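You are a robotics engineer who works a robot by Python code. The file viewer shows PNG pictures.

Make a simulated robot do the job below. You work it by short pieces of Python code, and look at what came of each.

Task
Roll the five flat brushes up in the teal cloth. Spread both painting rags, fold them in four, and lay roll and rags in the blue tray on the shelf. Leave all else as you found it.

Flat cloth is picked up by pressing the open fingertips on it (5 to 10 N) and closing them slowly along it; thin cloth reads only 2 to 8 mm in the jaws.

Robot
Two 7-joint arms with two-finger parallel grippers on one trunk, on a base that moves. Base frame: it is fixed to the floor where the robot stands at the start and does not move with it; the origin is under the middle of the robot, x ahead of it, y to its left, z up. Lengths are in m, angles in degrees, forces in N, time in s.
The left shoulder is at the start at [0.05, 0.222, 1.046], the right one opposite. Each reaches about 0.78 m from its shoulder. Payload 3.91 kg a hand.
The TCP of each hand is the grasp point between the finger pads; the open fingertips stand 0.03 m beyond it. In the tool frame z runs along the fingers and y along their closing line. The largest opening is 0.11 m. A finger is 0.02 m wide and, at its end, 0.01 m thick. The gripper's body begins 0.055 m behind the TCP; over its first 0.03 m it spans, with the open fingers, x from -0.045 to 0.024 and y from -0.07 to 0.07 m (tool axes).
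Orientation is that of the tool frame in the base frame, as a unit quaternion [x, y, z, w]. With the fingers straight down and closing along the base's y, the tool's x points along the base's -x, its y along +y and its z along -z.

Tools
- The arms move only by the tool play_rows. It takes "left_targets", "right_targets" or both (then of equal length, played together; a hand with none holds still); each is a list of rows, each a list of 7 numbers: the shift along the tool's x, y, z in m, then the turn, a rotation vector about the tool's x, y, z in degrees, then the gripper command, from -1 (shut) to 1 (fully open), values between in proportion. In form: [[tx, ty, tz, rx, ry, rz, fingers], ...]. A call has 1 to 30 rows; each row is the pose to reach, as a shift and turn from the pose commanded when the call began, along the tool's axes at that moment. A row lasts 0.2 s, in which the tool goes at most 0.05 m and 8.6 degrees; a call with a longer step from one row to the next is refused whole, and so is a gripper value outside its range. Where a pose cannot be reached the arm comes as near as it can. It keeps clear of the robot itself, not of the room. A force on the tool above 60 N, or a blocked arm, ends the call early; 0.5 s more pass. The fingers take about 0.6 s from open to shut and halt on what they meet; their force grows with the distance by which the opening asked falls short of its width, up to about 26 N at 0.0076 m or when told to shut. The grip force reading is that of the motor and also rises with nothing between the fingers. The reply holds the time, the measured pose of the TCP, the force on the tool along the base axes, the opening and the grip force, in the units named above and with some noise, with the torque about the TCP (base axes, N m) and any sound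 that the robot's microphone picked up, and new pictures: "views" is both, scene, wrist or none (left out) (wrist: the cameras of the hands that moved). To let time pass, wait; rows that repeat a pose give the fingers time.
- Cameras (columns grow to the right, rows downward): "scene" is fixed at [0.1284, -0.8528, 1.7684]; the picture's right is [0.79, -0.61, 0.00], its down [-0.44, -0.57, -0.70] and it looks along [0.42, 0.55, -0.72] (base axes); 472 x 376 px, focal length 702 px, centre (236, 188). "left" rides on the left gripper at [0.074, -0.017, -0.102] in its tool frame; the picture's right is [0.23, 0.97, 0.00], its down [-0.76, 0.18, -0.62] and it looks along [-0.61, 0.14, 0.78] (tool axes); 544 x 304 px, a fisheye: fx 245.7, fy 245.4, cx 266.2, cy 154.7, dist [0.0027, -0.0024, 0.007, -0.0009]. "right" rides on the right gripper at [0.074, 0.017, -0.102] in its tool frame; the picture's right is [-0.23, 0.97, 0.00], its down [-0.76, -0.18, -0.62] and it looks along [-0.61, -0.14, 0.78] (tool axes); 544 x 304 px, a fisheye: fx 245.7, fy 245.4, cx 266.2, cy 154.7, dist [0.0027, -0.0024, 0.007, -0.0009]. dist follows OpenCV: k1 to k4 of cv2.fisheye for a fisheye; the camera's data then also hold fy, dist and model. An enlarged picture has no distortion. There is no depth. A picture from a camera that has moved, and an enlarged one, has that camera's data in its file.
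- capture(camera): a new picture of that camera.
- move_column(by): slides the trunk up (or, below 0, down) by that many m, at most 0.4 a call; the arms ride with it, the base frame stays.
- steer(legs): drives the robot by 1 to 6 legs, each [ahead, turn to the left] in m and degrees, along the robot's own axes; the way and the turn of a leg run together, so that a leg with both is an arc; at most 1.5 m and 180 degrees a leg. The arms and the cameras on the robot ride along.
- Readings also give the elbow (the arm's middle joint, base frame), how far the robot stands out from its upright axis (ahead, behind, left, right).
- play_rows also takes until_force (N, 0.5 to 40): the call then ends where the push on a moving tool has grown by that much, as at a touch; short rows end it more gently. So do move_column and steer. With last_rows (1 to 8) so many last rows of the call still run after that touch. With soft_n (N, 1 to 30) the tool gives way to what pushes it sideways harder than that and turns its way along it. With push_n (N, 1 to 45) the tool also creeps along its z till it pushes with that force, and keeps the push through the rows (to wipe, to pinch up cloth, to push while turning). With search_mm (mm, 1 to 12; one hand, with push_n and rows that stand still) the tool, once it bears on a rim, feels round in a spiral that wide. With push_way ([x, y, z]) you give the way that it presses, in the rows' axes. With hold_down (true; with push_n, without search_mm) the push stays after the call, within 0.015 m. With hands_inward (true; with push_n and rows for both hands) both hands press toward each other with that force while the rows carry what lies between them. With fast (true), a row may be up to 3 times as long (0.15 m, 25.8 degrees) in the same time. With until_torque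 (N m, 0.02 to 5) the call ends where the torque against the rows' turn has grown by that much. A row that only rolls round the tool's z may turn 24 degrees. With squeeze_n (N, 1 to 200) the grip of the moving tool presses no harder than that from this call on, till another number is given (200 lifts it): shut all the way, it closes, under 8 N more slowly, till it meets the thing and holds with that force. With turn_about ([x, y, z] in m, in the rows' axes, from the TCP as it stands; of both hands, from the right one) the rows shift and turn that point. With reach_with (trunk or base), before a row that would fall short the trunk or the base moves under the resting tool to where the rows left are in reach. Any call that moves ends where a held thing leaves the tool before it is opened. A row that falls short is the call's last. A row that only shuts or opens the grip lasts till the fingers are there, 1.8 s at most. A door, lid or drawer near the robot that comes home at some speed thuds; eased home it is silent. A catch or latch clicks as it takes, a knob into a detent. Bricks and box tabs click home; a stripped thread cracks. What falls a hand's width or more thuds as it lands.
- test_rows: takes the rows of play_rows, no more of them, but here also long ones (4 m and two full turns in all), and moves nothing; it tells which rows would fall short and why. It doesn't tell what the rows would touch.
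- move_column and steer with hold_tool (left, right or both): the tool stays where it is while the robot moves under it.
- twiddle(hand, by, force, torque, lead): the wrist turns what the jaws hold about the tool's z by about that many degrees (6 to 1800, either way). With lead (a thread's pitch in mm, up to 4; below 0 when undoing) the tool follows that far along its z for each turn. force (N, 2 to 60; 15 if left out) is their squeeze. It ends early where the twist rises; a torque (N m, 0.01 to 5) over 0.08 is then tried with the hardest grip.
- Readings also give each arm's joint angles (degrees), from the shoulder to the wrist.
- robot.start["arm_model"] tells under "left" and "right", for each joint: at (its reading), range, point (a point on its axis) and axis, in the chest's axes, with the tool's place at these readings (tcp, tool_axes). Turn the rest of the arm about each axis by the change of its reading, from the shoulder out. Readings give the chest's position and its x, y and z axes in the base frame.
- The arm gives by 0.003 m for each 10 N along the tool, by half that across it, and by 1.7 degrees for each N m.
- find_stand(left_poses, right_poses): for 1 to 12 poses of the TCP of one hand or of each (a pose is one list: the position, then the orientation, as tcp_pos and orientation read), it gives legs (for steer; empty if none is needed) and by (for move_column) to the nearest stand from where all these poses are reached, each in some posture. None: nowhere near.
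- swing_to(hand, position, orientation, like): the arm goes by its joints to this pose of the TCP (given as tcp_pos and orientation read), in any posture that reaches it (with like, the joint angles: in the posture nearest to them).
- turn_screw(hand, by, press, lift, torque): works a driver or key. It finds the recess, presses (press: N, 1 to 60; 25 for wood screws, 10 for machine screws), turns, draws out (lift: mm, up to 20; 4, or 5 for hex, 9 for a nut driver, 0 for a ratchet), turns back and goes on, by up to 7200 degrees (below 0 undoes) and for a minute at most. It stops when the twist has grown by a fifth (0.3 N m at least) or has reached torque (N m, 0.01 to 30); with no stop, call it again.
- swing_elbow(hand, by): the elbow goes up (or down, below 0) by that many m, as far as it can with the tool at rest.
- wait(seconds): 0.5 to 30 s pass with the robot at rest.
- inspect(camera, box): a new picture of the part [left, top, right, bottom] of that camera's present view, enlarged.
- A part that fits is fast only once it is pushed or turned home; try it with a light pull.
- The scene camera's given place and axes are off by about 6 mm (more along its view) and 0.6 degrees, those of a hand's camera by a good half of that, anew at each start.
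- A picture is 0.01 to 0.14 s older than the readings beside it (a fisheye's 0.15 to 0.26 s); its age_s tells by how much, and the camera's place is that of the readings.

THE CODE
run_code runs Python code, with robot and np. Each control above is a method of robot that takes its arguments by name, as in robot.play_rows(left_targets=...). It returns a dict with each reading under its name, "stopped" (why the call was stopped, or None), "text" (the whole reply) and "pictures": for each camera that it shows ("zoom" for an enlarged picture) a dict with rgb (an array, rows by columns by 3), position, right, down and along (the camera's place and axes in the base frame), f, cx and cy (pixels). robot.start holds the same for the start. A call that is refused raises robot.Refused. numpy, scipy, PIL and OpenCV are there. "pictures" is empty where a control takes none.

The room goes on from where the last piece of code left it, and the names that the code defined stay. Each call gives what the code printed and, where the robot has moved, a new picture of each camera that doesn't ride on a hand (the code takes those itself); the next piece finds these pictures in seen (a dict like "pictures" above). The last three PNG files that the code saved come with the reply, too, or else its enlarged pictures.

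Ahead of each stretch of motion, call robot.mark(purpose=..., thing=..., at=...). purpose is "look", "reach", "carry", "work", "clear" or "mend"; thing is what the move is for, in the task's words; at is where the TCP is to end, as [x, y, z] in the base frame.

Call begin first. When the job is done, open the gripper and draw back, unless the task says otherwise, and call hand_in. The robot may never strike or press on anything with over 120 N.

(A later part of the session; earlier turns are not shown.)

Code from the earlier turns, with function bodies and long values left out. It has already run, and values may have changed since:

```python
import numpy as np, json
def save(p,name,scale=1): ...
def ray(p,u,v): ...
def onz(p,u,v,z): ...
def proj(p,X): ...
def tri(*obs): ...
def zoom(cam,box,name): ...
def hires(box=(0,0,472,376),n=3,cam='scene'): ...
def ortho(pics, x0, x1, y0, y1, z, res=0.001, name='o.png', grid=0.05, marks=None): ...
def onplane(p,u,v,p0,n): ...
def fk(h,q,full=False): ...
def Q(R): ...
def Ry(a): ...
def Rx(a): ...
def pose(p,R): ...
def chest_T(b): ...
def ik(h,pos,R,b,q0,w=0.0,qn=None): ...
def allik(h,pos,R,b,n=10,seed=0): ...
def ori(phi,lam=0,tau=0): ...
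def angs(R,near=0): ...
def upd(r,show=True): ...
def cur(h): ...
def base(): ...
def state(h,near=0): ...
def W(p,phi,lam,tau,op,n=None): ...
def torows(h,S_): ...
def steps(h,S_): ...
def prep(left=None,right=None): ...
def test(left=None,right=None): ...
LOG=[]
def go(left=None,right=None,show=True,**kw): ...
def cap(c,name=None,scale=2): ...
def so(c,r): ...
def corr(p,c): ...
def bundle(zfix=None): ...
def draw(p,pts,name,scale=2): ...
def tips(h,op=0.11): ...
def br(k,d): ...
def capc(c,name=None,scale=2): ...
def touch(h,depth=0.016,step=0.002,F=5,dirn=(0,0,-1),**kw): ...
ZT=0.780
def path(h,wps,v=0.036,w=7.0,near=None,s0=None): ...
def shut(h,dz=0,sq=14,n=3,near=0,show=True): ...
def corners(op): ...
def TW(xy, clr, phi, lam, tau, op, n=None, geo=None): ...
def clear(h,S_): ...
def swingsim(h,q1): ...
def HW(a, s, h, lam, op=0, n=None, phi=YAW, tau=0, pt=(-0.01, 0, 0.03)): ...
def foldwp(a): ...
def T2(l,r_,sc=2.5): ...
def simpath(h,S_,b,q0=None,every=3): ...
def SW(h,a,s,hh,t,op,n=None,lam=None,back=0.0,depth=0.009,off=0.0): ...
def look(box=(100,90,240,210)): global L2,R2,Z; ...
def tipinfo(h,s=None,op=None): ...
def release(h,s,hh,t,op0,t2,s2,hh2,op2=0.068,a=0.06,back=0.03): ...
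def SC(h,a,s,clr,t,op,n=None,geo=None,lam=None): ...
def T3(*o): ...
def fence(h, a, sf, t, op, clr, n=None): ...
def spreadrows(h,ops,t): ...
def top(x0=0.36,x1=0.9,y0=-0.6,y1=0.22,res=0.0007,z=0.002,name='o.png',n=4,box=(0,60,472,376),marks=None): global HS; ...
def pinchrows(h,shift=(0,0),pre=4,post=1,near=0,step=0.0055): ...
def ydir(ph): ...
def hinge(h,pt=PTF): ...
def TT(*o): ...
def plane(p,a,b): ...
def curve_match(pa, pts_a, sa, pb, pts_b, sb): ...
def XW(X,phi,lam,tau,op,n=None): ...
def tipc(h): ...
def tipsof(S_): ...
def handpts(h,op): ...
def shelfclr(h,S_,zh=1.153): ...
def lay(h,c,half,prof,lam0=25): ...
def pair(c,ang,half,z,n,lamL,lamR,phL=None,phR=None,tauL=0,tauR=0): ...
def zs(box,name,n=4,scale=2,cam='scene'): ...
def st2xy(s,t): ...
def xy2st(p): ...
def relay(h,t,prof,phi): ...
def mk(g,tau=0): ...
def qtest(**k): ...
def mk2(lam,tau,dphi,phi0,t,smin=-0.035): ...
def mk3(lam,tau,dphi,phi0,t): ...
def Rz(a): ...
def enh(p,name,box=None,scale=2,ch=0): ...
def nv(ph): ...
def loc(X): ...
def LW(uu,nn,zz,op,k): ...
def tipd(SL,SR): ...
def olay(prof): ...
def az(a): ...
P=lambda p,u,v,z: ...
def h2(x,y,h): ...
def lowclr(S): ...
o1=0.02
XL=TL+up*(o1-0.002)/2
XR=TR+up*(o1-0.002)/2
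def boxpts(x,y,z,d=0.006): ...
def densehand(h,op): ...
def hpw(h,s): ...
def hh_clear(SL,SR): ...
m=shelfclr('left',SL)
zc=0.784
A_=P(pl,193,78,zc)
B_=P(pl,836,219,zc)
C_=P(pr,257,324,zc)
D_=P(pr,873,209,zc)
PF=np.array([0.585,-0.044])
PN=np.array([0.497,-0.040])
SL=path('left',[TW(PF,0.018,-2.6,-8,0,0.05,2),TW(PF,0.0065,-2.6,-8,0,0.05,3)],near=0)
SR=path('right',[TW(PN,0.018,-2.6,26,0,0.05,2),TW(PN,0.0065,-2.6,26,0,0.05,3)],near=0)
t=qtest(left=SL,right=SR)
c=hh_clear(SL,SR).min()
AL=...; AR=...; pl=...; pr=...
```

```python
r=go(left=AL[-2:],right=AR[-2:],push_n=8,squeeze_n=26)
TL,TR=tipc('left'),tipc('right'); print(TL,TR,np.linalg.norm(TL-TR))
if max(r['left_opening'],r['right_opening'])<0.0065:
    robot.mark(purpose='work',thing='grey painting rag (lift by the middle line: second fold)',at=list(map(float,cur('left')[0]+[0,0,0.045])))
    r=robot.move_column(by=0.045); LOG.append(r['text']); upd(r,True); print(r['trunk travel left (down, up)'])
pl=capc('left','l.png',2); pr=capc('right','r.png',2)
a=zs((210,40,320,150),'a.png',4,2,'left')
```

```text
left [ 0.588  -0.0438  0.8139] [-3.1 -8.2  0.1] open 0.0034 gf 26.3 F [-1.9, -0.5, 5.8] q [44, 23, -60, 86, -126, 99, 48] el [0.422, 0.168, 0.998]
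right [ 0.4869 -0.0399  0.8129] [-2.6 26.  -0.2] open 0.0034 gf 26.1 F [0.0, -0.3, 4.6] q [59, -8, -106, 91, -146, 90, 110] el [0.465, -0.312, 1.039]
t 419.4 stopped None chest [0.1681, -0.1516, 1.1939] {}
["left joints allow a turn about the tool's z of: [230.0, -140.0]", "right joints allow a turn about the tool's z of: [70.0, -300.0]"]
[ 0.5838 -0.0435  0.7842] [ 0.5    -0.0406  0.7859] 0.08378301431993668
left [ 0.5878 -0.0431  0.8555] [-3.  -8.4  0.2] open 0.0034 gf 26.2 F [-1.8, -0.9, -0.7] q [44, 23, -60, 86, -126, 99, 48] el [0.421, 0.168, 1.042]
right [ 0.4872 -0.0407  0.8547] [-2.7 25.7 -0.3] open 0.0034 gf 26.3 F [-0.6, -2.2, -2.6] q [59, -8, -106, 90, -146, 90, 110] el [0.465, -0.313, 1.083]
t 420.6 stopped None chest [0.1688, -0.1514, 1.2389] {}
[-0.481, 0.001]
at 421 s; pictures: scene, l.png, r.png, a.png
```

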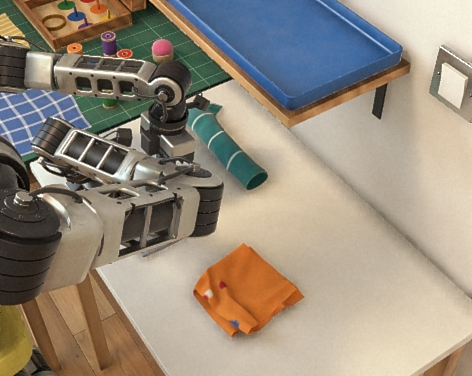

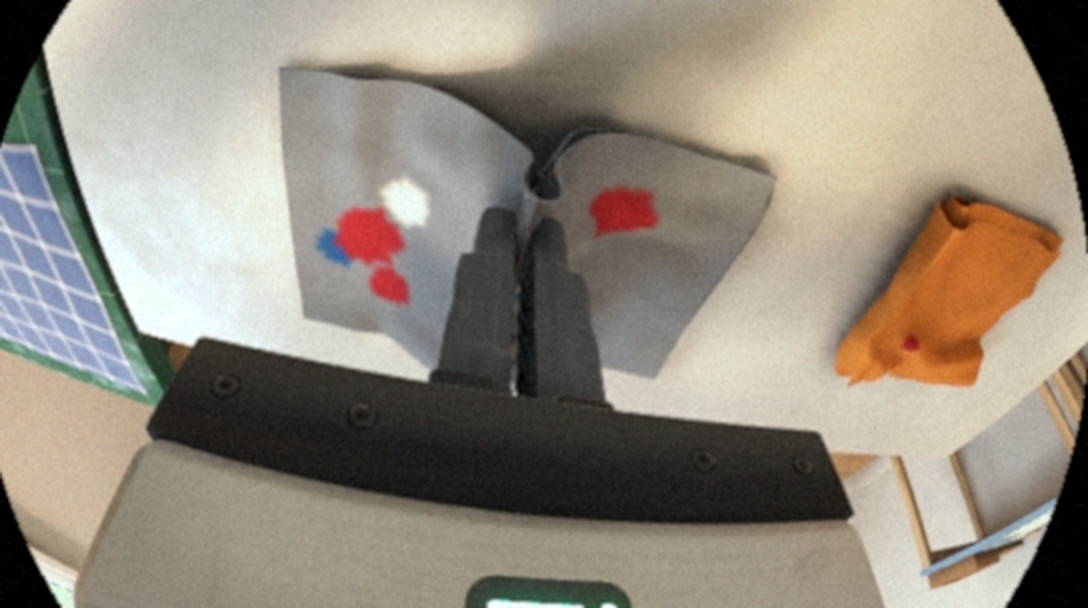

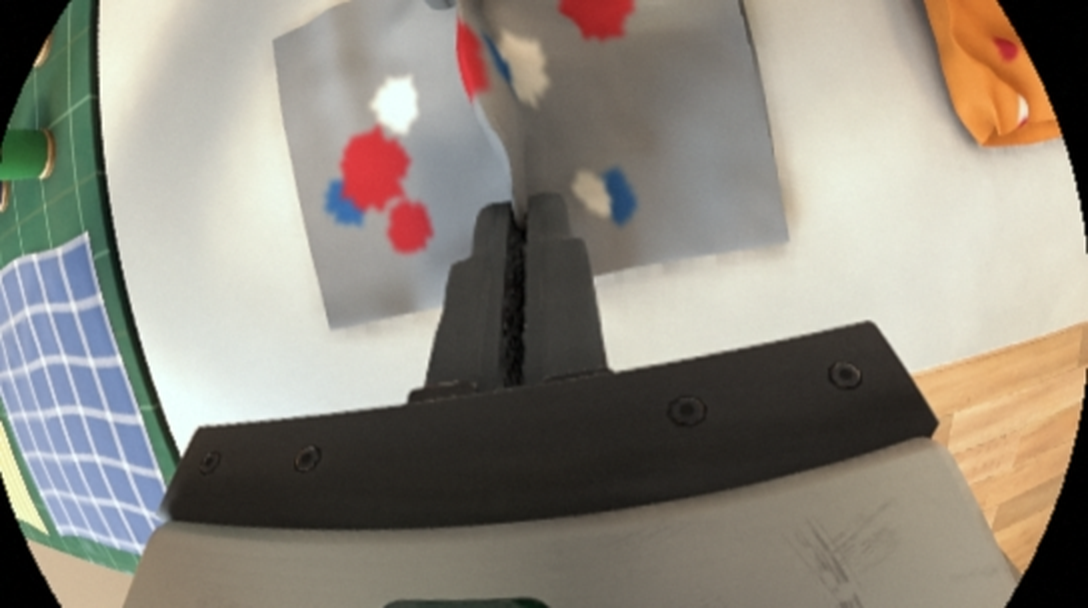

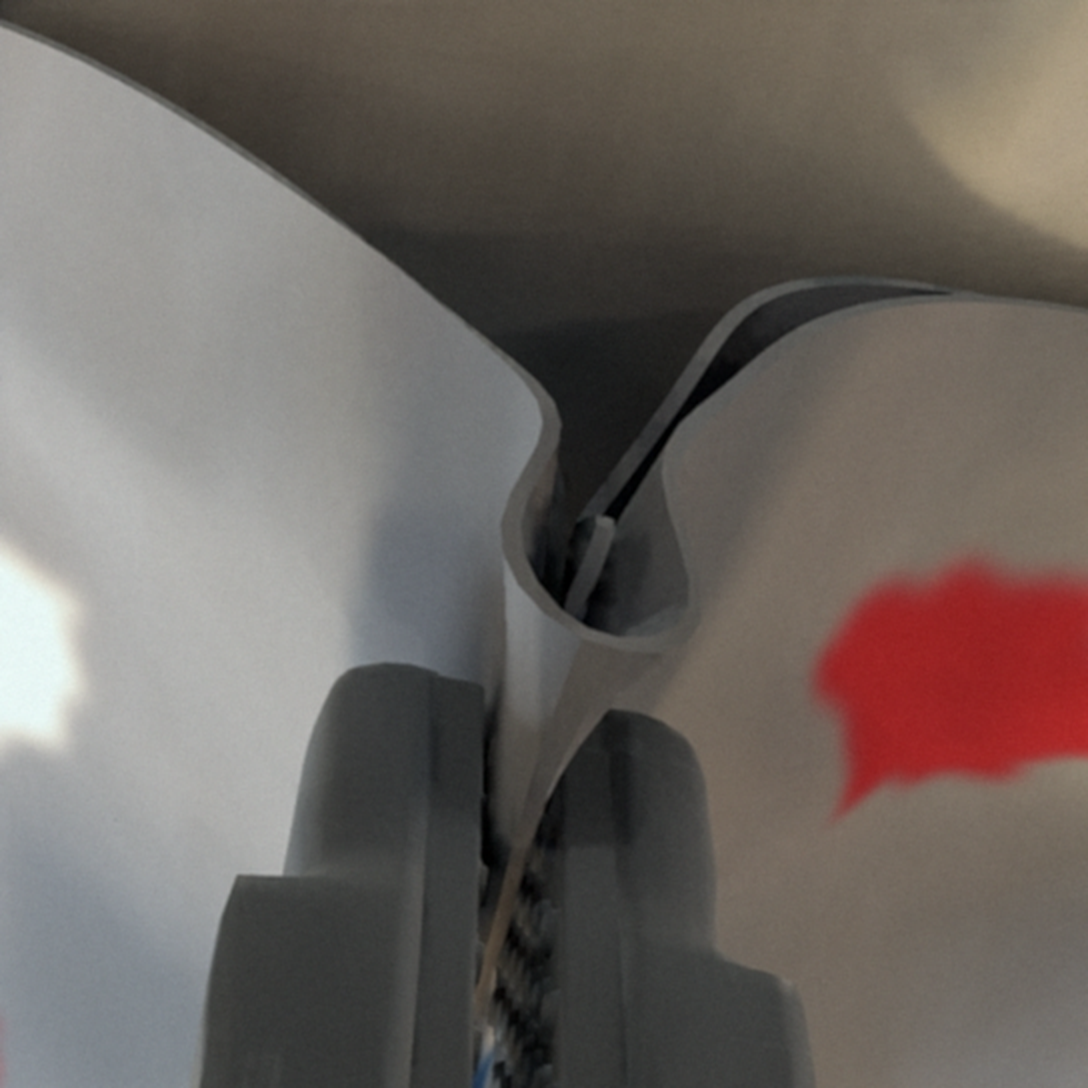

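```python
def pairgeo(nl=0,nr=0):
    TL,TR=tipc('left'),tipc('right'); sl,sr=state('left',nl),state('right',nr)
    return dict(c=(TL+TR)/2,half=(TL-TR)/2,lamL=sl[4],lamR=sr[4],phi=(sl[3]+sr[3])/2)
def pairpath(G,prof,op=0):
    # prof: (x,y,z,psi,tau,n); both hands ride on one rigid frame
    c=G['c']; s0=np.r_[c,G['phi']+G.get('psi',0),0,G.get('tau',0),op]
    S_=path('left',[(np.array([x,y,z,G['phi']+psi,0,ta,op],float),n) for x,y,z,psi,ta,n in prof],s0=s0)
    L_,R_=[],[]
    for s in S_:
        Rr=Rz(s[3])@Rx(s[5])@Rz(-G['phi']); d=Rr@G['half']
        L_.append(XW(s[:3]+d,s[3],G['lamL'],s[5],op)[0]); R_.append(XW(s[:3]-d,s[3],G['lamR'],s[5],op)[0])
    return np.array(L_),np.array(R_)
G=pairgeo(); print(G)
SL,SR=pairpath(G,[(0.530,-0.042,ZT+0.10,0,0,3),(0.527,-0.042,ZT+0.142,14,-3,4),(0.585,-0.042,ZT+0.146,58,-16,7),(0.652,-0.042,ZT+0.138,90,-28,6),
                  (0.625,-0.042,ZT+0.113,90,-29,3),(0.585,-0.042,ZT+0.09,90,-30,3),(0.545,-0.042,ZT+0.053,90,-32,3),(0.512,-0.042,ZT+0.023,90,-35,3),(0.495,-0.042,ZT+0.015,90,-36,3)])
print(len(SL)); print(qtest(left=SL[:20],right=SR[:20])); print(hh_clear(SL,SR).min()); shelfclr('left',SL); shelfclr('right',SR); print(lowclr(SL).min(),lowclr(SR).min())
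idx=list(range(1,len(SL),2))+[len(SL)-1]
print(qtest(left=SL[idx],right=SR[idx]))
```

```text
{'c': array([ 0.5418, -0.0421,  0.8267]), 'half': array([ 0.0416, -0.0006, -0.0009]), 'lamL': np.float64(-8.38169120742672), 'lamR': np.float64(25.66200508289447), 'phi': np.float64(-2.8332534165411265)}
35
every row is in reach
0.00924350485013396
left hand-shelf 0.025
right hand-shelf 0.042
0.006660821583113652 0.007488438881601223
left hand would fall short: row 15, 16, 17, 18 (row 15: joint 5 at its end (1 is at the shoulder); short by 0.023 m and 1.0 degrees; another posture of the arm reaches the last pose; with reach_with the robot looks for a place from which the rows are in reach)
right hand would fall short: row 15, 16, 17, 18 (row 15: joint 5 at its end (1 is at the shoulder); short by 0.027 m and 1.0 degrees; another posture of the arm reaches the last pose; with reach_with the robot looks for a place from which the rows are in reach)
at 421 s; pictures: scene
```

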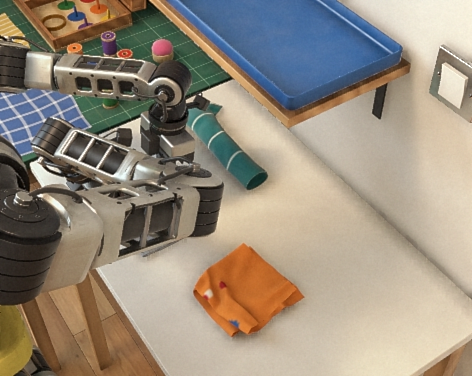

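```python
def mkp(xe,te,y=-0.042,psi=90):
    xs=xe+0.155
    return pairpath(G,[(0.530,-0.042,ZT+0.10,0,0,3),(0.527,-0.042,ZT+0.142,14,-3,4),(0.59,(y-0.042)/2,ZT+0.146,58*psi/90,-16,7),(xs,y,ZT+0.138,psi,-28,6),
                  (xs-0.027,y,ZT+0.113,psi,-28,3),(xs-0.067,y,ZT+0.09,psi,(-28*2+te)/3,3),(xs-0.107,y,ZT+0.053,psi,(-28+2*te)/3,3),(xe+0.017,y,ZT+0.023,psi,te,3),(xe,y,ZT+0.014,psi,te,3)])
for xe,te in ((0.52,-32),(0.52,-28),(0.52,-24),(0.50,-24),(0.50,-20)):
    SL,SR=mkp(xe,te); idx=list(range(1,len(SL),2))+[len(SL)-1]
    print(xe,te,qtest(left=SL[idx],right=SR[idx])[:330]); shelfclr('left',SL)
print({k:[j['range'] for j in v['joints']] if 'joints' in v else list(v.keys()) for k,v in robot.start['arm_model'].items() if isinstance(v,dict)})
```

```text
0.52 -32 left hand would fall short: row 16, 17, 18 (row 16: joint 5 at its end (1 is at the shoulder); short by 0.025 m and 1.0 degrees; the last pose is in reach with the trunk moved by -0.4 m; with reach_with the robot looks for a place from which the rows are in reach)
right hand would fall short: row 16, 17, 18 (row 16: joint 5 at i
left hand-shelf 0.025
0.52 -28 left hand would fall short: row 17, 18 (row 17: joint 5 at its end (1 is at the shoulder); short by 0.008 m and 0.0 degrees; the last pose is in reach with the trunk moved by -0.35 m; with reach_with the robot looks for a place from which the rows are in reach)
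right hand would fall short: row 16, 17, 18 (row 16: joint 5 at its 
left hand-shelf 0.025
0.52 -24 every row is in reach
left hand-shelf 0.025
0.5 -24 right hand would fall short: row 18 (row 18: joint 5 at its end (1 is at the shoulder); short by 0.004 m and 0.0 degrees; another posture of the arm reaches the last pose; with reach_with the robot looks for a place from which the rows are in reach)
left hand-shelf 0.025
0.5 -20 every row is in reach
left hand-shelf 0.025
{'left': ['at', 'range', 'point', 'axis', 'slides', 'tcp', 'tool_axes'], 'right': ['at', 'range', 'point', 'axis', 'slides', 'tcp', 'tool_axes']}
at 421 s; pictures: scene
```

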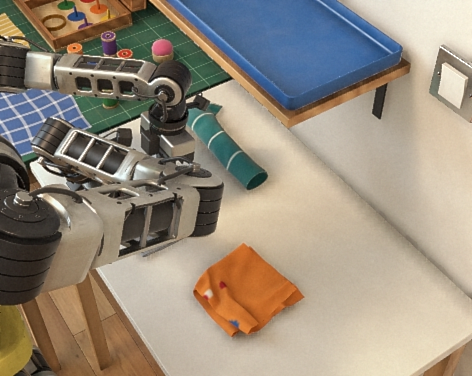

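```python
print(robot.start['arm_model']['left']['range'],robot.start['arm_model']['right']['range'])
SL,SR=mkp(0.512,-22)
t=qtest(left=SL[:20],right=SR[:20]); m=min(shelfclr('left',SL),shelfclr('right',SR)); print(t,len(SL))
if 'every row' in t and m>0.015:
    robot.mark(purpose='work',thing='grey painting rag (second fold: lift and turn)',at=list(map(float,SL[19,:3])))
    r=go(left=SL[:20],right=SR[:20])
    pl=capc('left','l.png',2); pr=capc('right','r.png',2)
    g=zs((100,90,300,280),'g.png',3,2)
```

```text
[[-66.0, 170.0], [-23.0, 147.0], [-147.0, 147.0], [2.0, 144.0], [-164.0, 164.0], [-115.0, 115.0], [-172.0, 172.0]] [[-66.0, 170.0], [-23.0, 147.0], [-147.0, 147.0], [2.0, 144.0], [-164.0, 164.0], [-115.0, 115.0], [-172.0, 172.0]]
left hand-shelf 0.025
right hand-shelf 0.036
every row is in reach 35
left [0.6544 0.005  0.943 ] [ 87.   -8.3 -27.9] open 0.0036 gf 25.5 F [-1.1, -1.6, -1.0] q [39, 40, -52, 109, -140, 76, 138] el [0.38, 0.251, 1.065]
right [ 0.6525 -0.0959  0.9437] [ 87.2  25.7 -27.9] open 0.0034 gf 26.0 F [-1.9, -1.4, -1.9] q [88, 14, -116, 94, -130, 39, 11] el [0.511, -0.427, 1.222]
t 425.0 stopped None chest [0.1687, -0.1514, 1.2399] {}
["left joints allow a turn about the tool's z of: [360.0, -60.0]", "right joints allow a turn about the tool's z of: [220.0, -230.0]"]
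at 426 s; pictures: scene, l.png, r.png, g.png
```

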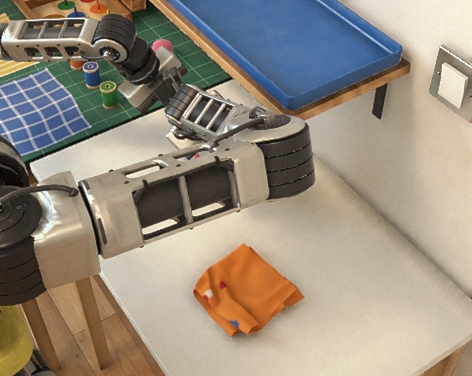

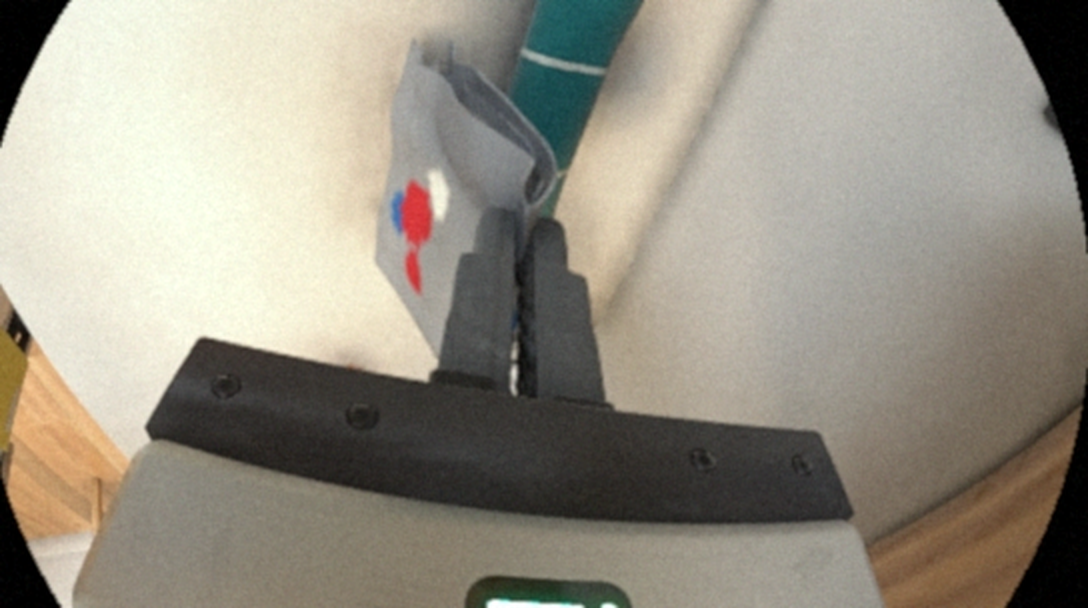

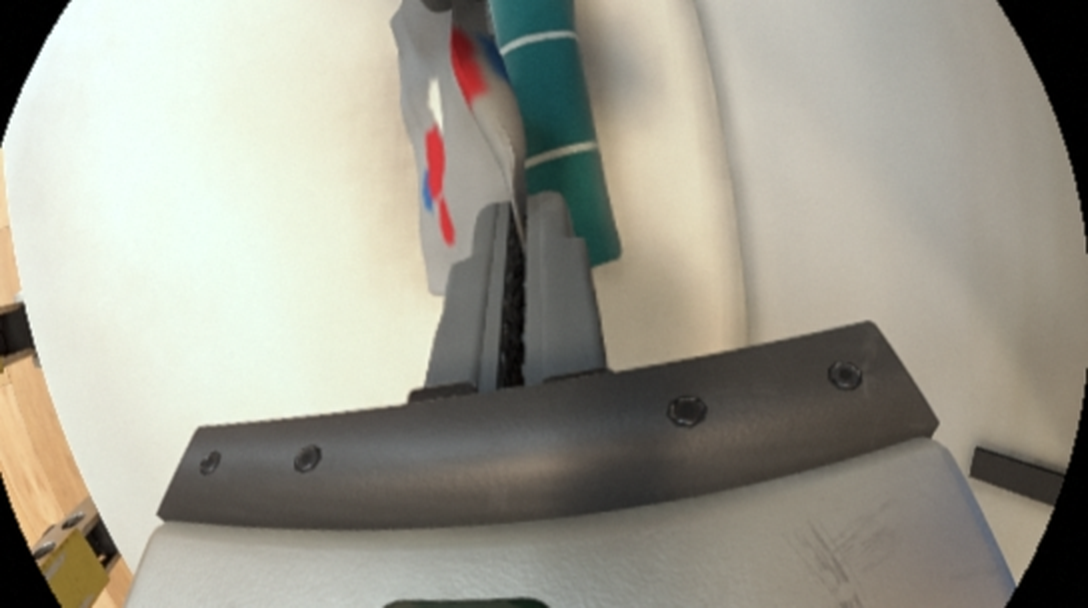

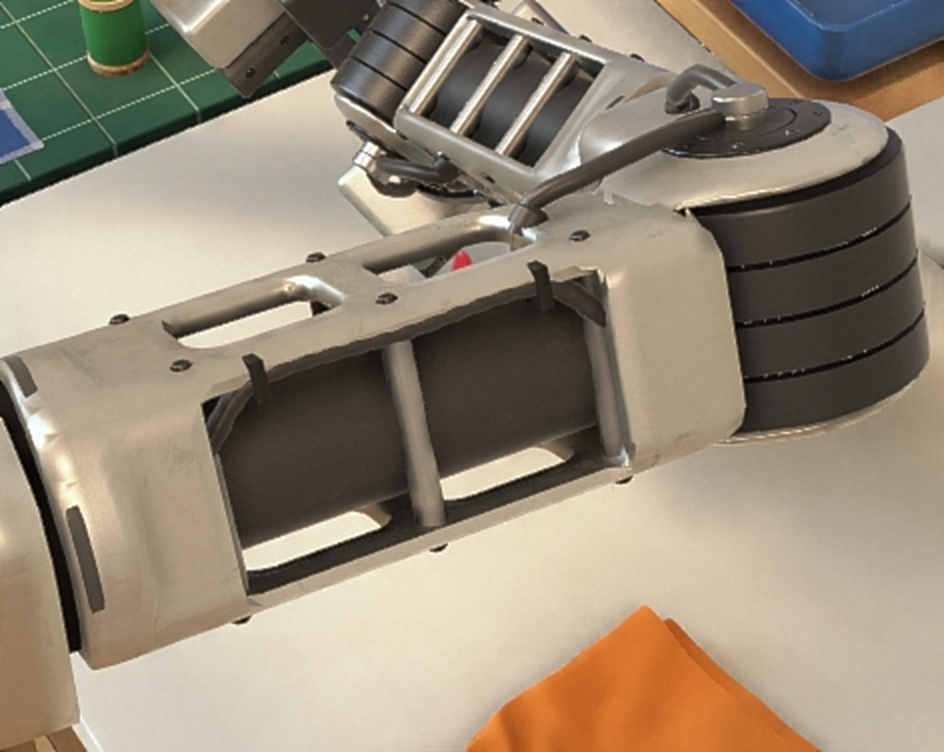

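```python
a=zs((175,5,295,125),'a.png',4,2,'left')
idx=list(range(20,len(SL))); print(qtest(left=SL[20:],right=SR[20:]))
print(TT((pl,377,263,2),(pr,432,293,2)))
print(TT((pl,412,42,2),(pr,392,22,2)))
```

```text
every row is in reach
(array([ 0.647 , -0.1089,  0.8041]), [0.0017, 0.0017])
(array([0.6595, 0.0306, 0.8212]), [0.002, 0.002])
at 427 s; pictures: scene, a.png
```

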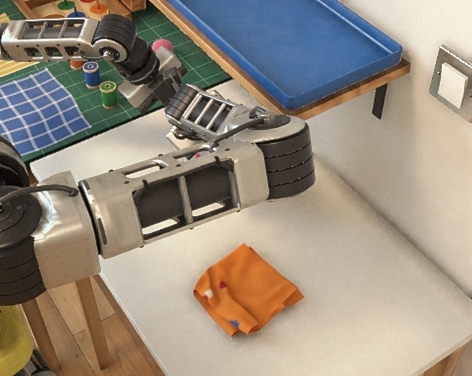

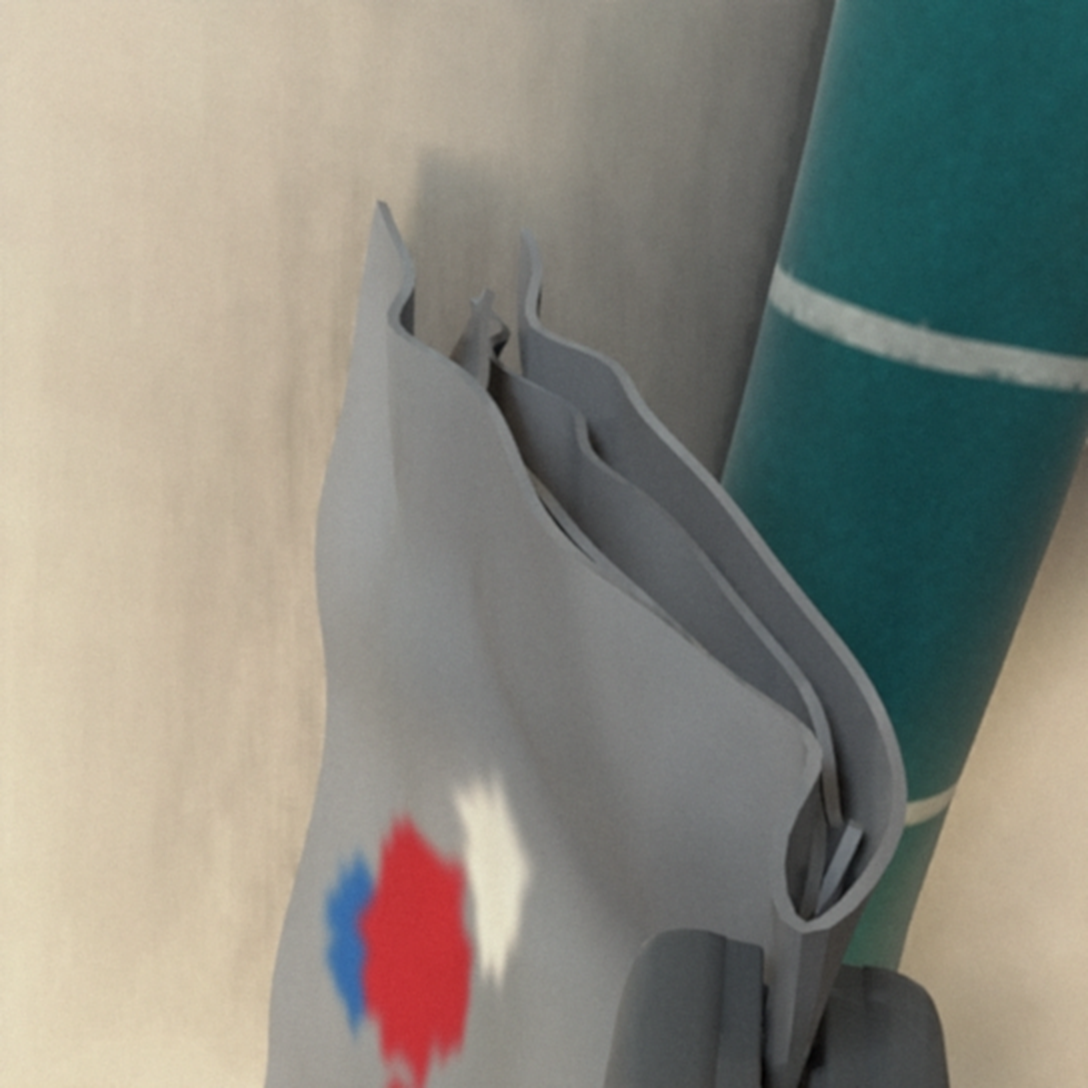

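```python
G2=pairgeo(87,87); G2['tau']=-27.9; G2['half']=Rz(G2['phi'])@Rx(27.9)@Rz(-G2['phi'])@G2['half']; print(G2)
y=-0.042
SL,SR=pairpath(G2,[(0.647,y,ZT+0.115,0,-28,3),(0.607,y,ZT+0.101,0,-27,3),(0.572,y,ZT+0.077,0,-25,3),(0.542,y,ZT+0.047,0,-23,3),(0.518,y,ZT+0.021,0,-21.5,3),(0.506,y,ZT+0.013,0,-21,3)])
t=qtest(left=SL,right=SR); print(t,lowclr(SL).min(),lowclr(SR).min(),tipd(SL,SR)[-1])
if 'every row' in t and min(lowclr(SL).min(),lowclr(SR).min())>0.003:
    robot.mark(purpose='work',thing='grey painting rag (lay it down folded in four)',at=list(map(float,SL[-1,:3])))
    r=go(left=SL,right=SR)
    pl=capc('left','l.png',2); pr=capc('right','r.png',2)
    a=zs((220,0,400,150),'a.png',4,2,'left')
```

```text
{'c': array([ 0.6669, -0.0418,  0.9183]), 'half': array([ 0.0006,  0.0418, -0.0009]), 'lamL': np.float64(-8.292288243685475), 'lamR': np.float64(25.70606154537741), 'phi': np.float64(87.123309439541), 'tau': -27.9}
every row is in reach 0.0068599487082086075 0.0069351761450532345 0.084
left [0.4971 0.0046 0.8198] [ 87.1  -8.4 -21.1] open 0.0036 gf 26.3 F [0.0, -1.2, 1.2] q [15, 48, -59, 121, -158, 67, 151] el [0.284, 0.281, 1.038]
right [ 0.495  -0.0958  0.8193] [ 86.9  25.8 -21.2] open 0.0034 gf 25.9 F [0.3, -1.2, -2.1] q [65, 14, -119, 105, -160, 51, 32] el [0.48, -0.429, 1.107]
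t 431.0 stopped None chest [0.1686, -0.1516, 1.2394] {}
["left joints allow a turn about the tool's z of: [360.0, -50.0]", "right joints allow a turn about the tool's z of: [180.0, -240.0]"]
at 431 s; pictures: scene, l.png, r.png, a.png
```

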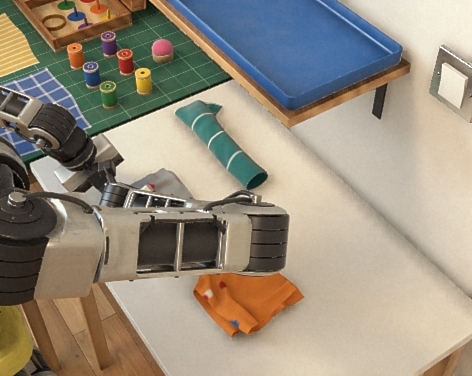

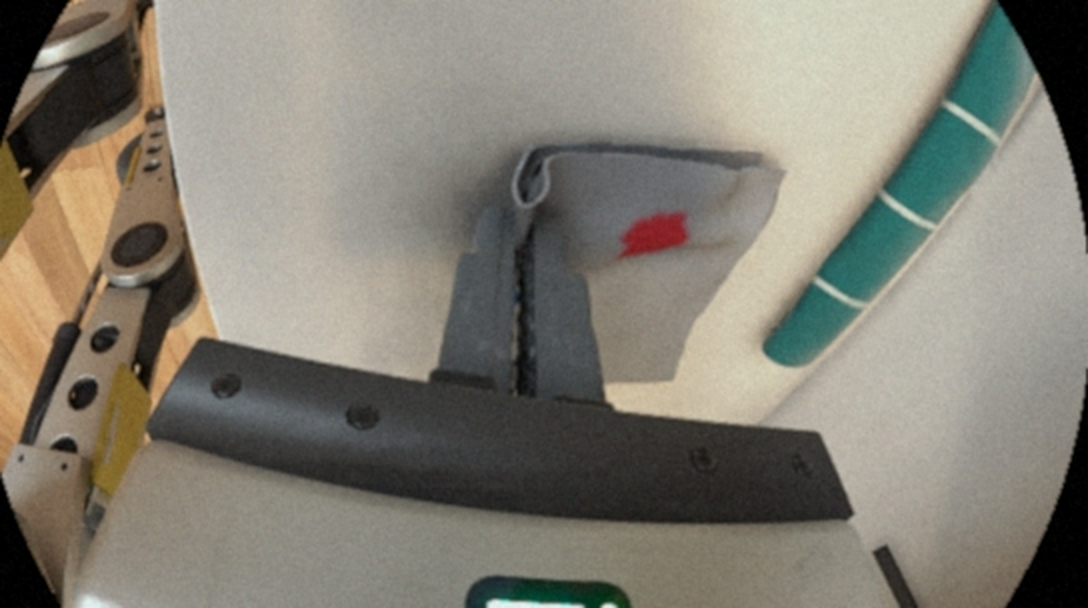

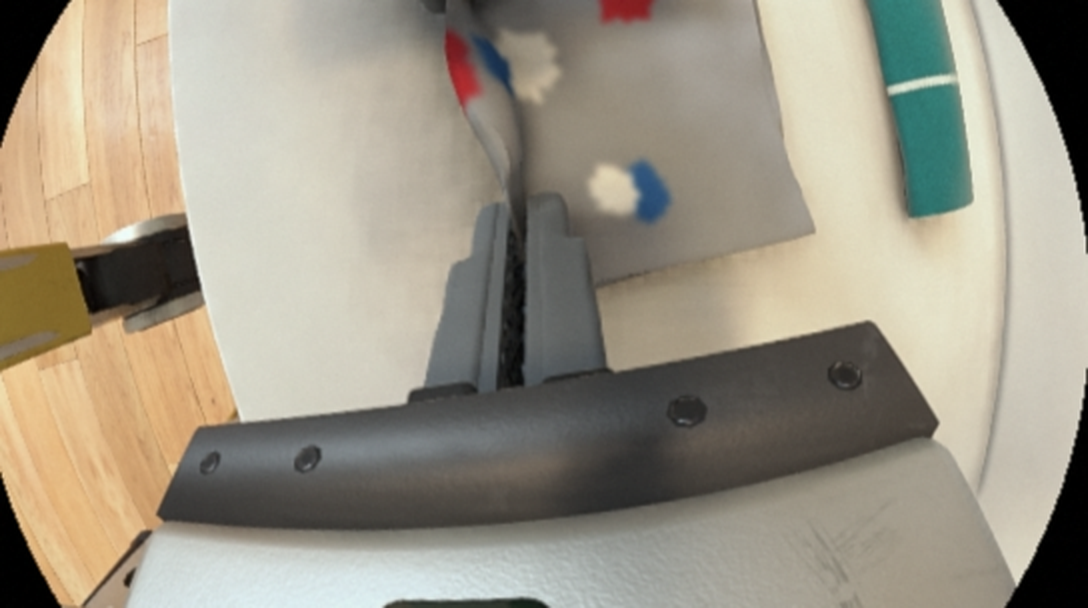

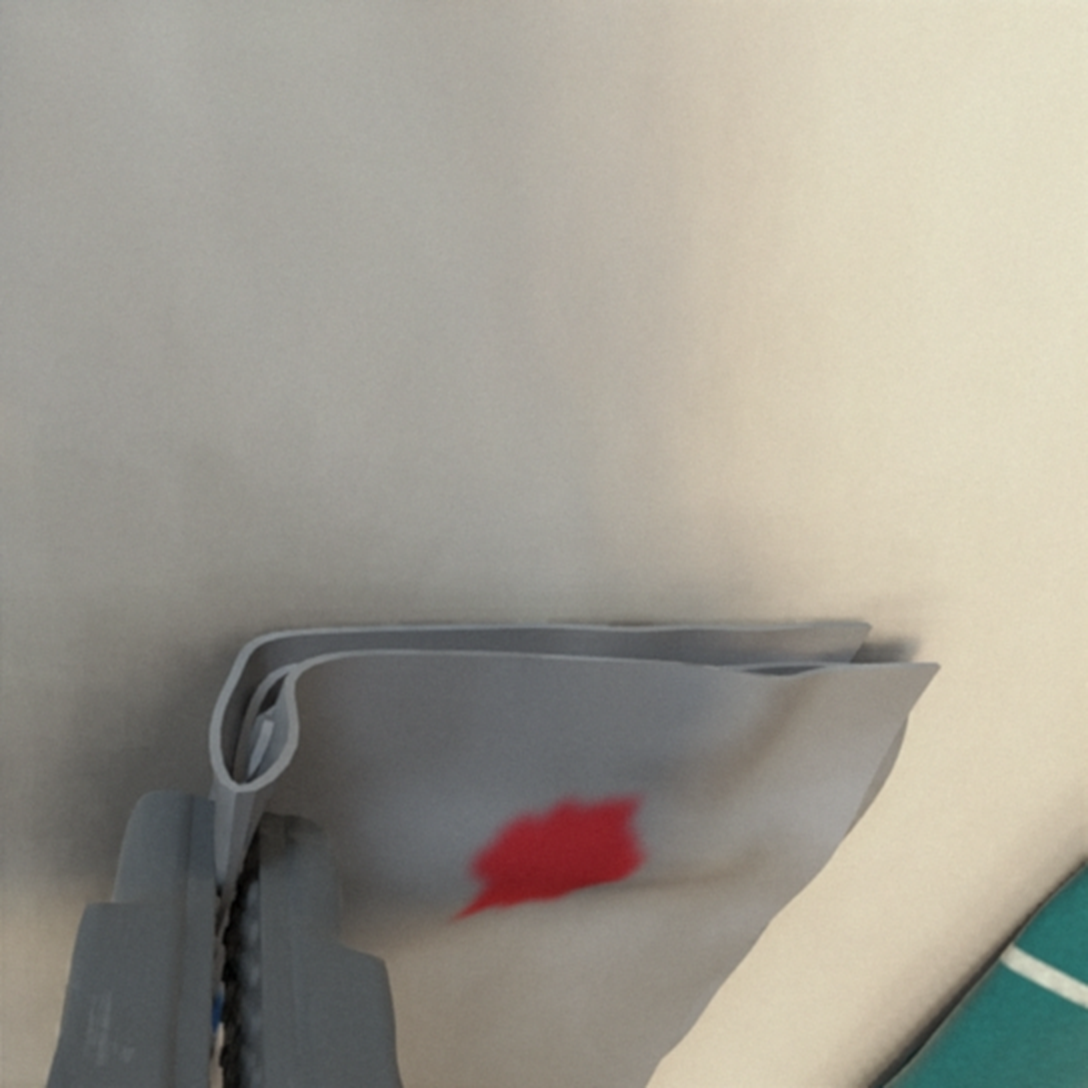

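```python
o=top(0.44,0.68,-0.42,-0.18,res=0.00025,name='o.png',box=(180,235,320,350))
TL,TR=tipc('left'),tipc('right')
up=np.array([np.cos(np.radians(21)),0,np.sin(np.radians(21))]); o1=0.026
XL=TL+up*0.008; XR=TR+up*0.008
def toorange(PF,PN,lf,ln,ph=-3,clr=0.045):
    SL=path('left',[XW(XL+[0,0,0.001],87.1,-8.4,-21,o1,2),XW(XL+[0,0,0.002],87.1,-8.4,-21,o1,2),XW(XL+[-0.012,0,0.036],87.1,-8.4,-17,0.03,3),XW([0.565,-0.10,ZT+0.075],42,(lf-8.4)/2,-6,0.04,7),TW(PF,clr,ph,lf,0,0.05,7)],near=87)
    SR=path('right',[XW(XR+[0,0,0.001],87,25.8,-21,o1,2),XW(XR+[0,0,0.002],87,25.8,-21,o1,2),XW(XR+[-0.012,0,0.036],87,25.8,-17,0.03,3),XW([0.50,-0.165,ZT+0.075],42,(ln+25.8)/2,-6,0.04,7),TW(PN,clr,ph,ln,0,0.05,7)],near=87)
    return SL,SR
for lf,ln in ((-8,26),(-3,31)):
    SL,SR=toorange([0.612,-0.245],[0.524,-0.248],lf,ln)
    print(qtest(left=SL,right=SR)); print(hh_clear(SL,SR).round(3)); shelfclr('left',SL); print(lowclr(SL).min(),lowclr(SR).min())
    SL,SR=toorange([0.612,-0.245],[0.524,-0.248],lf,ln,clr=0.003)
    print(qtest(left=SL,right=SR))
```

```text
every row is in reach
[0.009 0.009 0.009 0.009 0.009 0.009 0.009 0.009 0.008 0.008 0.009 0.012
 0.015 0.017 0.018 0.018 0.017 0.016 0.014 0.014 0.014]
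left hand-shelf 0.011
0.007092127114379232 0.006409107944832515
every row is in reach
every row is in reach
[0.009 0.009 0.009 0.009 0.009 0.009 0.009 0.009 0.008 0.008 0.01  0.012
 0.016 0.018 0.019 0.019 0.018 0.018 0.017 0.017 0.019]
left hand-shelf 0.020
0.007092127114379232 0.006409107944832515
every row is in reach
at 431 s; pictures: scene, o.png
```

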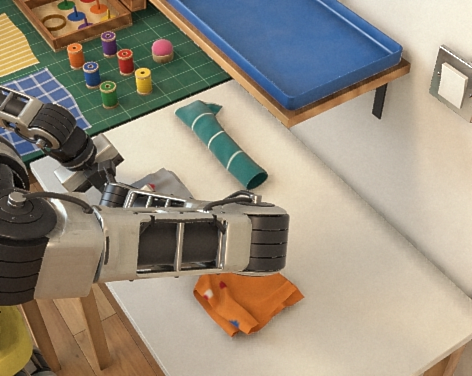

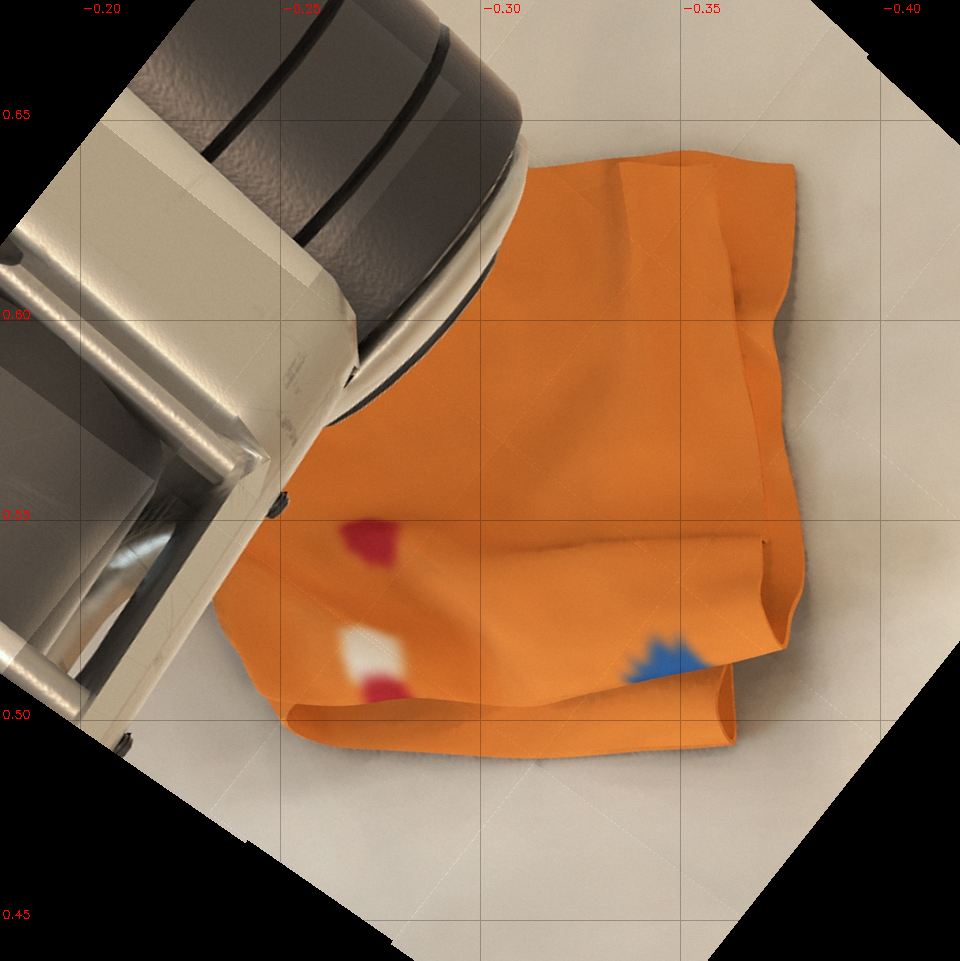

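```python
SL,SR=toorange([0.608,-0.24],[0.520,-0.24],-5,29,ph=0,clr=0.035)
t=qtest(left=SL,right=SR); c=hh_clear(SL,SR); m=shelfclr('left',SL); print(t,c.round(3))
if 'every row' in t and c.min()>0.0075 and m>0.018 and min(lowclr(SL).min(),lowclr(SR).min())>0.003:
    robot.mark(purpose='reach',thing='orange painting rag (its spine, to carry it to the tray)',at=list(map(float,SL[-1,:3])))
    r=go(left=SL,right=SR)
    pl=capc('left','l.png',2); pr=capc('right','r.png',2)
    a=zs((190,10,400,190),'a.png',4,2,'left')
```

```text
left hand-shelf 0.022
every row is in reach [0.009 0.009 0.009 0.009 0.009 0.009 0.009 0.009 0.008 0.008 0.01  0.013
 0.016 0.018 0.018 0.018 0.017 0.017 0.016 0.016 0.016]
left [ 0.6112 -0.24    0.8451] [-0.  -5.4  0.1] open 0.05 gf 0.0 F [-0.1, -0.4, -1.8] q [58, -12, -78, 46, -121, 84, 57] el [0.465, -0.01, 1.09]
right [ 0.5058 -0.2404  0.8463] [ 0.2 29.  -0.3] open 0.0506 gf 0.0 F [-0.6, -1.0, -1.7] q [51, 33, -101, 120, -164, 83, 98] el [0.417, -0.522, 1.075]
t 435.7 stopped None chest [0.1687, -0.1513, 1.2396] {}
["left joints allow a turn about the tool's z of: [230.0, -120.0]", "right joints allow a turn about the tool's z of: [70.0, -310.0]"]
at 436 s; pictures: scene, l.png, r.png, a.png
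```

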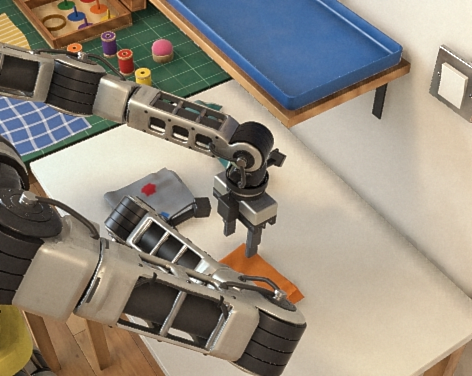

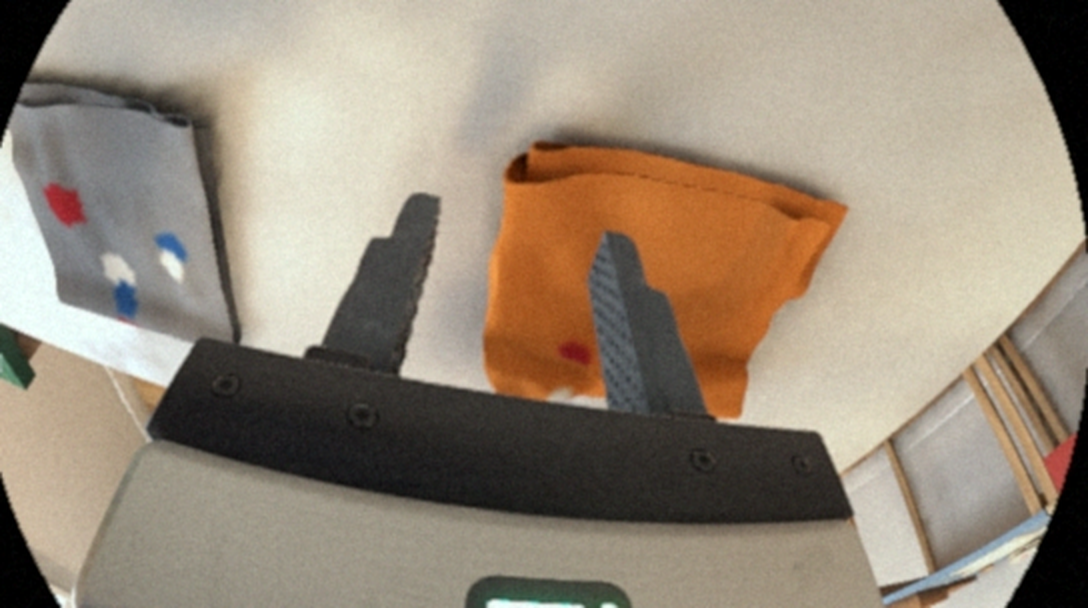

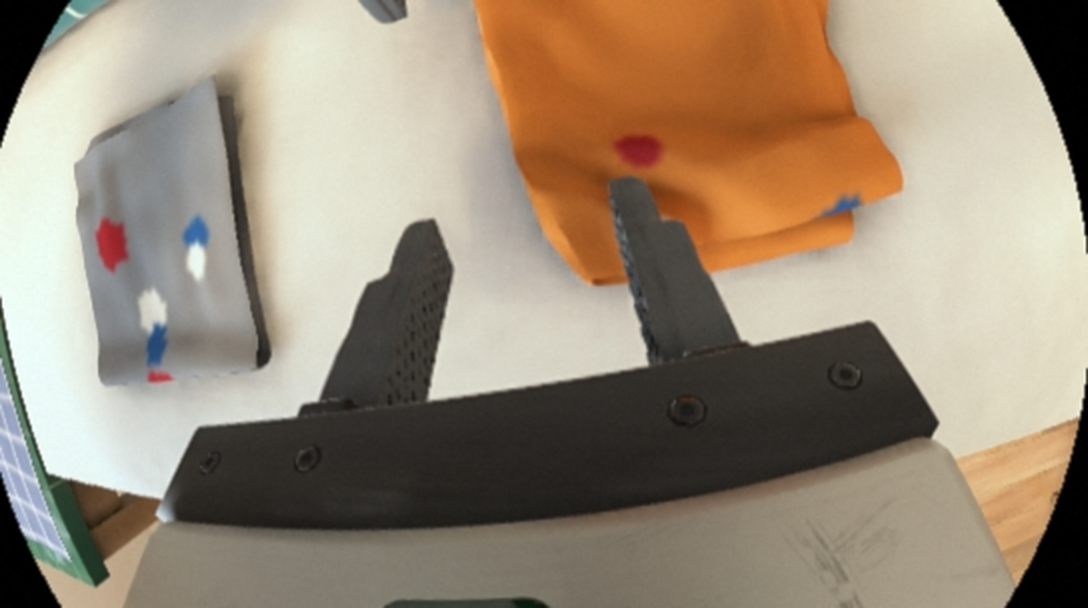

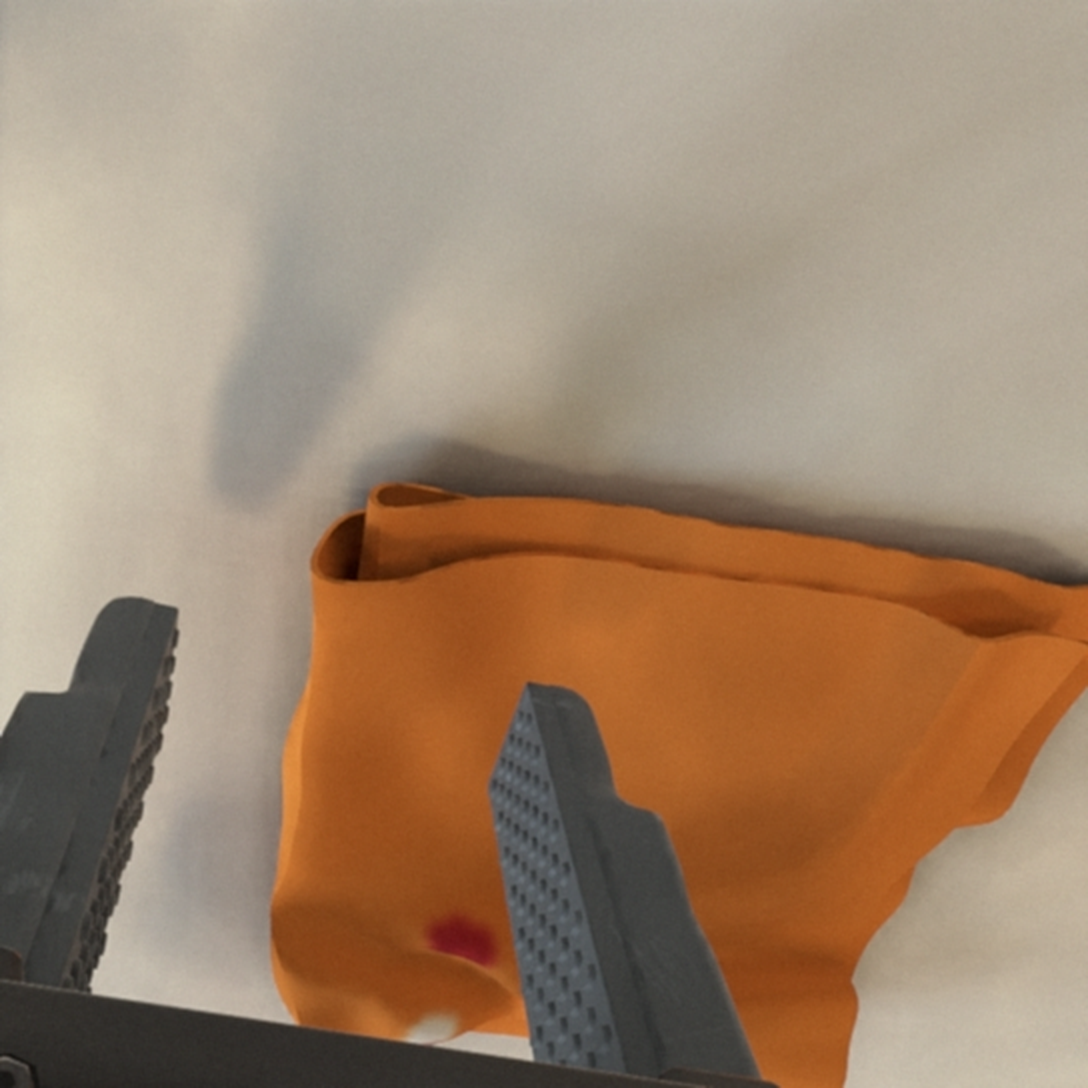

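```python
b=zs((230,0,410,160),'b.png',4,2,'right')
for z in (0.787,0.795):
    print(z,'L',[P(pl,u,v,z)[:2].round(4) for u,v in ((504,178),(498,240),(486,310),(484,360),(497,392))])
    print(z,'R',[P(pr,u,v,z)[:2].round(4) for u,v in ((477,5),(497,90),(517,160),(548,235),(592,284))])
print('red',TT((pl,574,352,2),(pr,638,150,2)))
print('far edge',P(pl,600,175,0.788),P(pl,600,148,0.786),'hem',P(pl,848,207,0.784),P(pl,740,416,0.784),P(pr,852,241,0.784))
print('grey',P(pr,101,384,0.79),P(pr,268,362,0.787),P(pr,214,76,0.79),P(pr,76,165,0.785),P(pr,232,97,0.784))
g=zs((90,150,220,250),'g.png',3,2)
```

```text
0.787 L [array([ 0.6128, -0.2335]), array([ 0.5856, -0.2366]), array([ 0.5475, -0.2384]), array([ 0.5139, -0.243 ]), array([ 0.4899, -0.2537])]
0.787 R [array([ 0.6109, -0.2336]), array([ 0.5737, -0.2344]), array([ 0.5458, -0.2365]), array([ 0.5165, -0.2421]), array([ 0.496 , -0.2544])]
0.795 L [array([ 0.6171, -0.2332]), array([ 0.5914, -0.2361]), array([ 0.5553, -0.2378]), array([ 0.5234, -0.2422]), array([ 0.5006, -0.2523])]
0.795 R [array([ 0.6067, -0.2346]), array([ 0.5712, -0.2354]), array([ 0.5446, -0.2374]), array([ 0.5167, -0.2427]), array([ 0.4971, -0.2545])]
red (array([ 0.54  , -0.2796,  0.7958]), [0.0006, 0.0006])
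far edge [ 0.6228 -0.2657  0.788 ] [ 0.632 -0.263  0.786] hem [ 0.6399 -0.3722  0.784 ] [ 0.4939 -0.4012  0.784 ] [ 0.4945 -0.3621  0.784 ]
grey [0.493  0.0359 0.79  ] [ 0.4884 -0.1082  0.787 ] [ 0.6241 -0.1087  0.79  ] [0.6264 0.0236 0.785 ] [ 0.6122 -0.1139  0.784 ]
at 436 s; pictures: b.png, g.png
```

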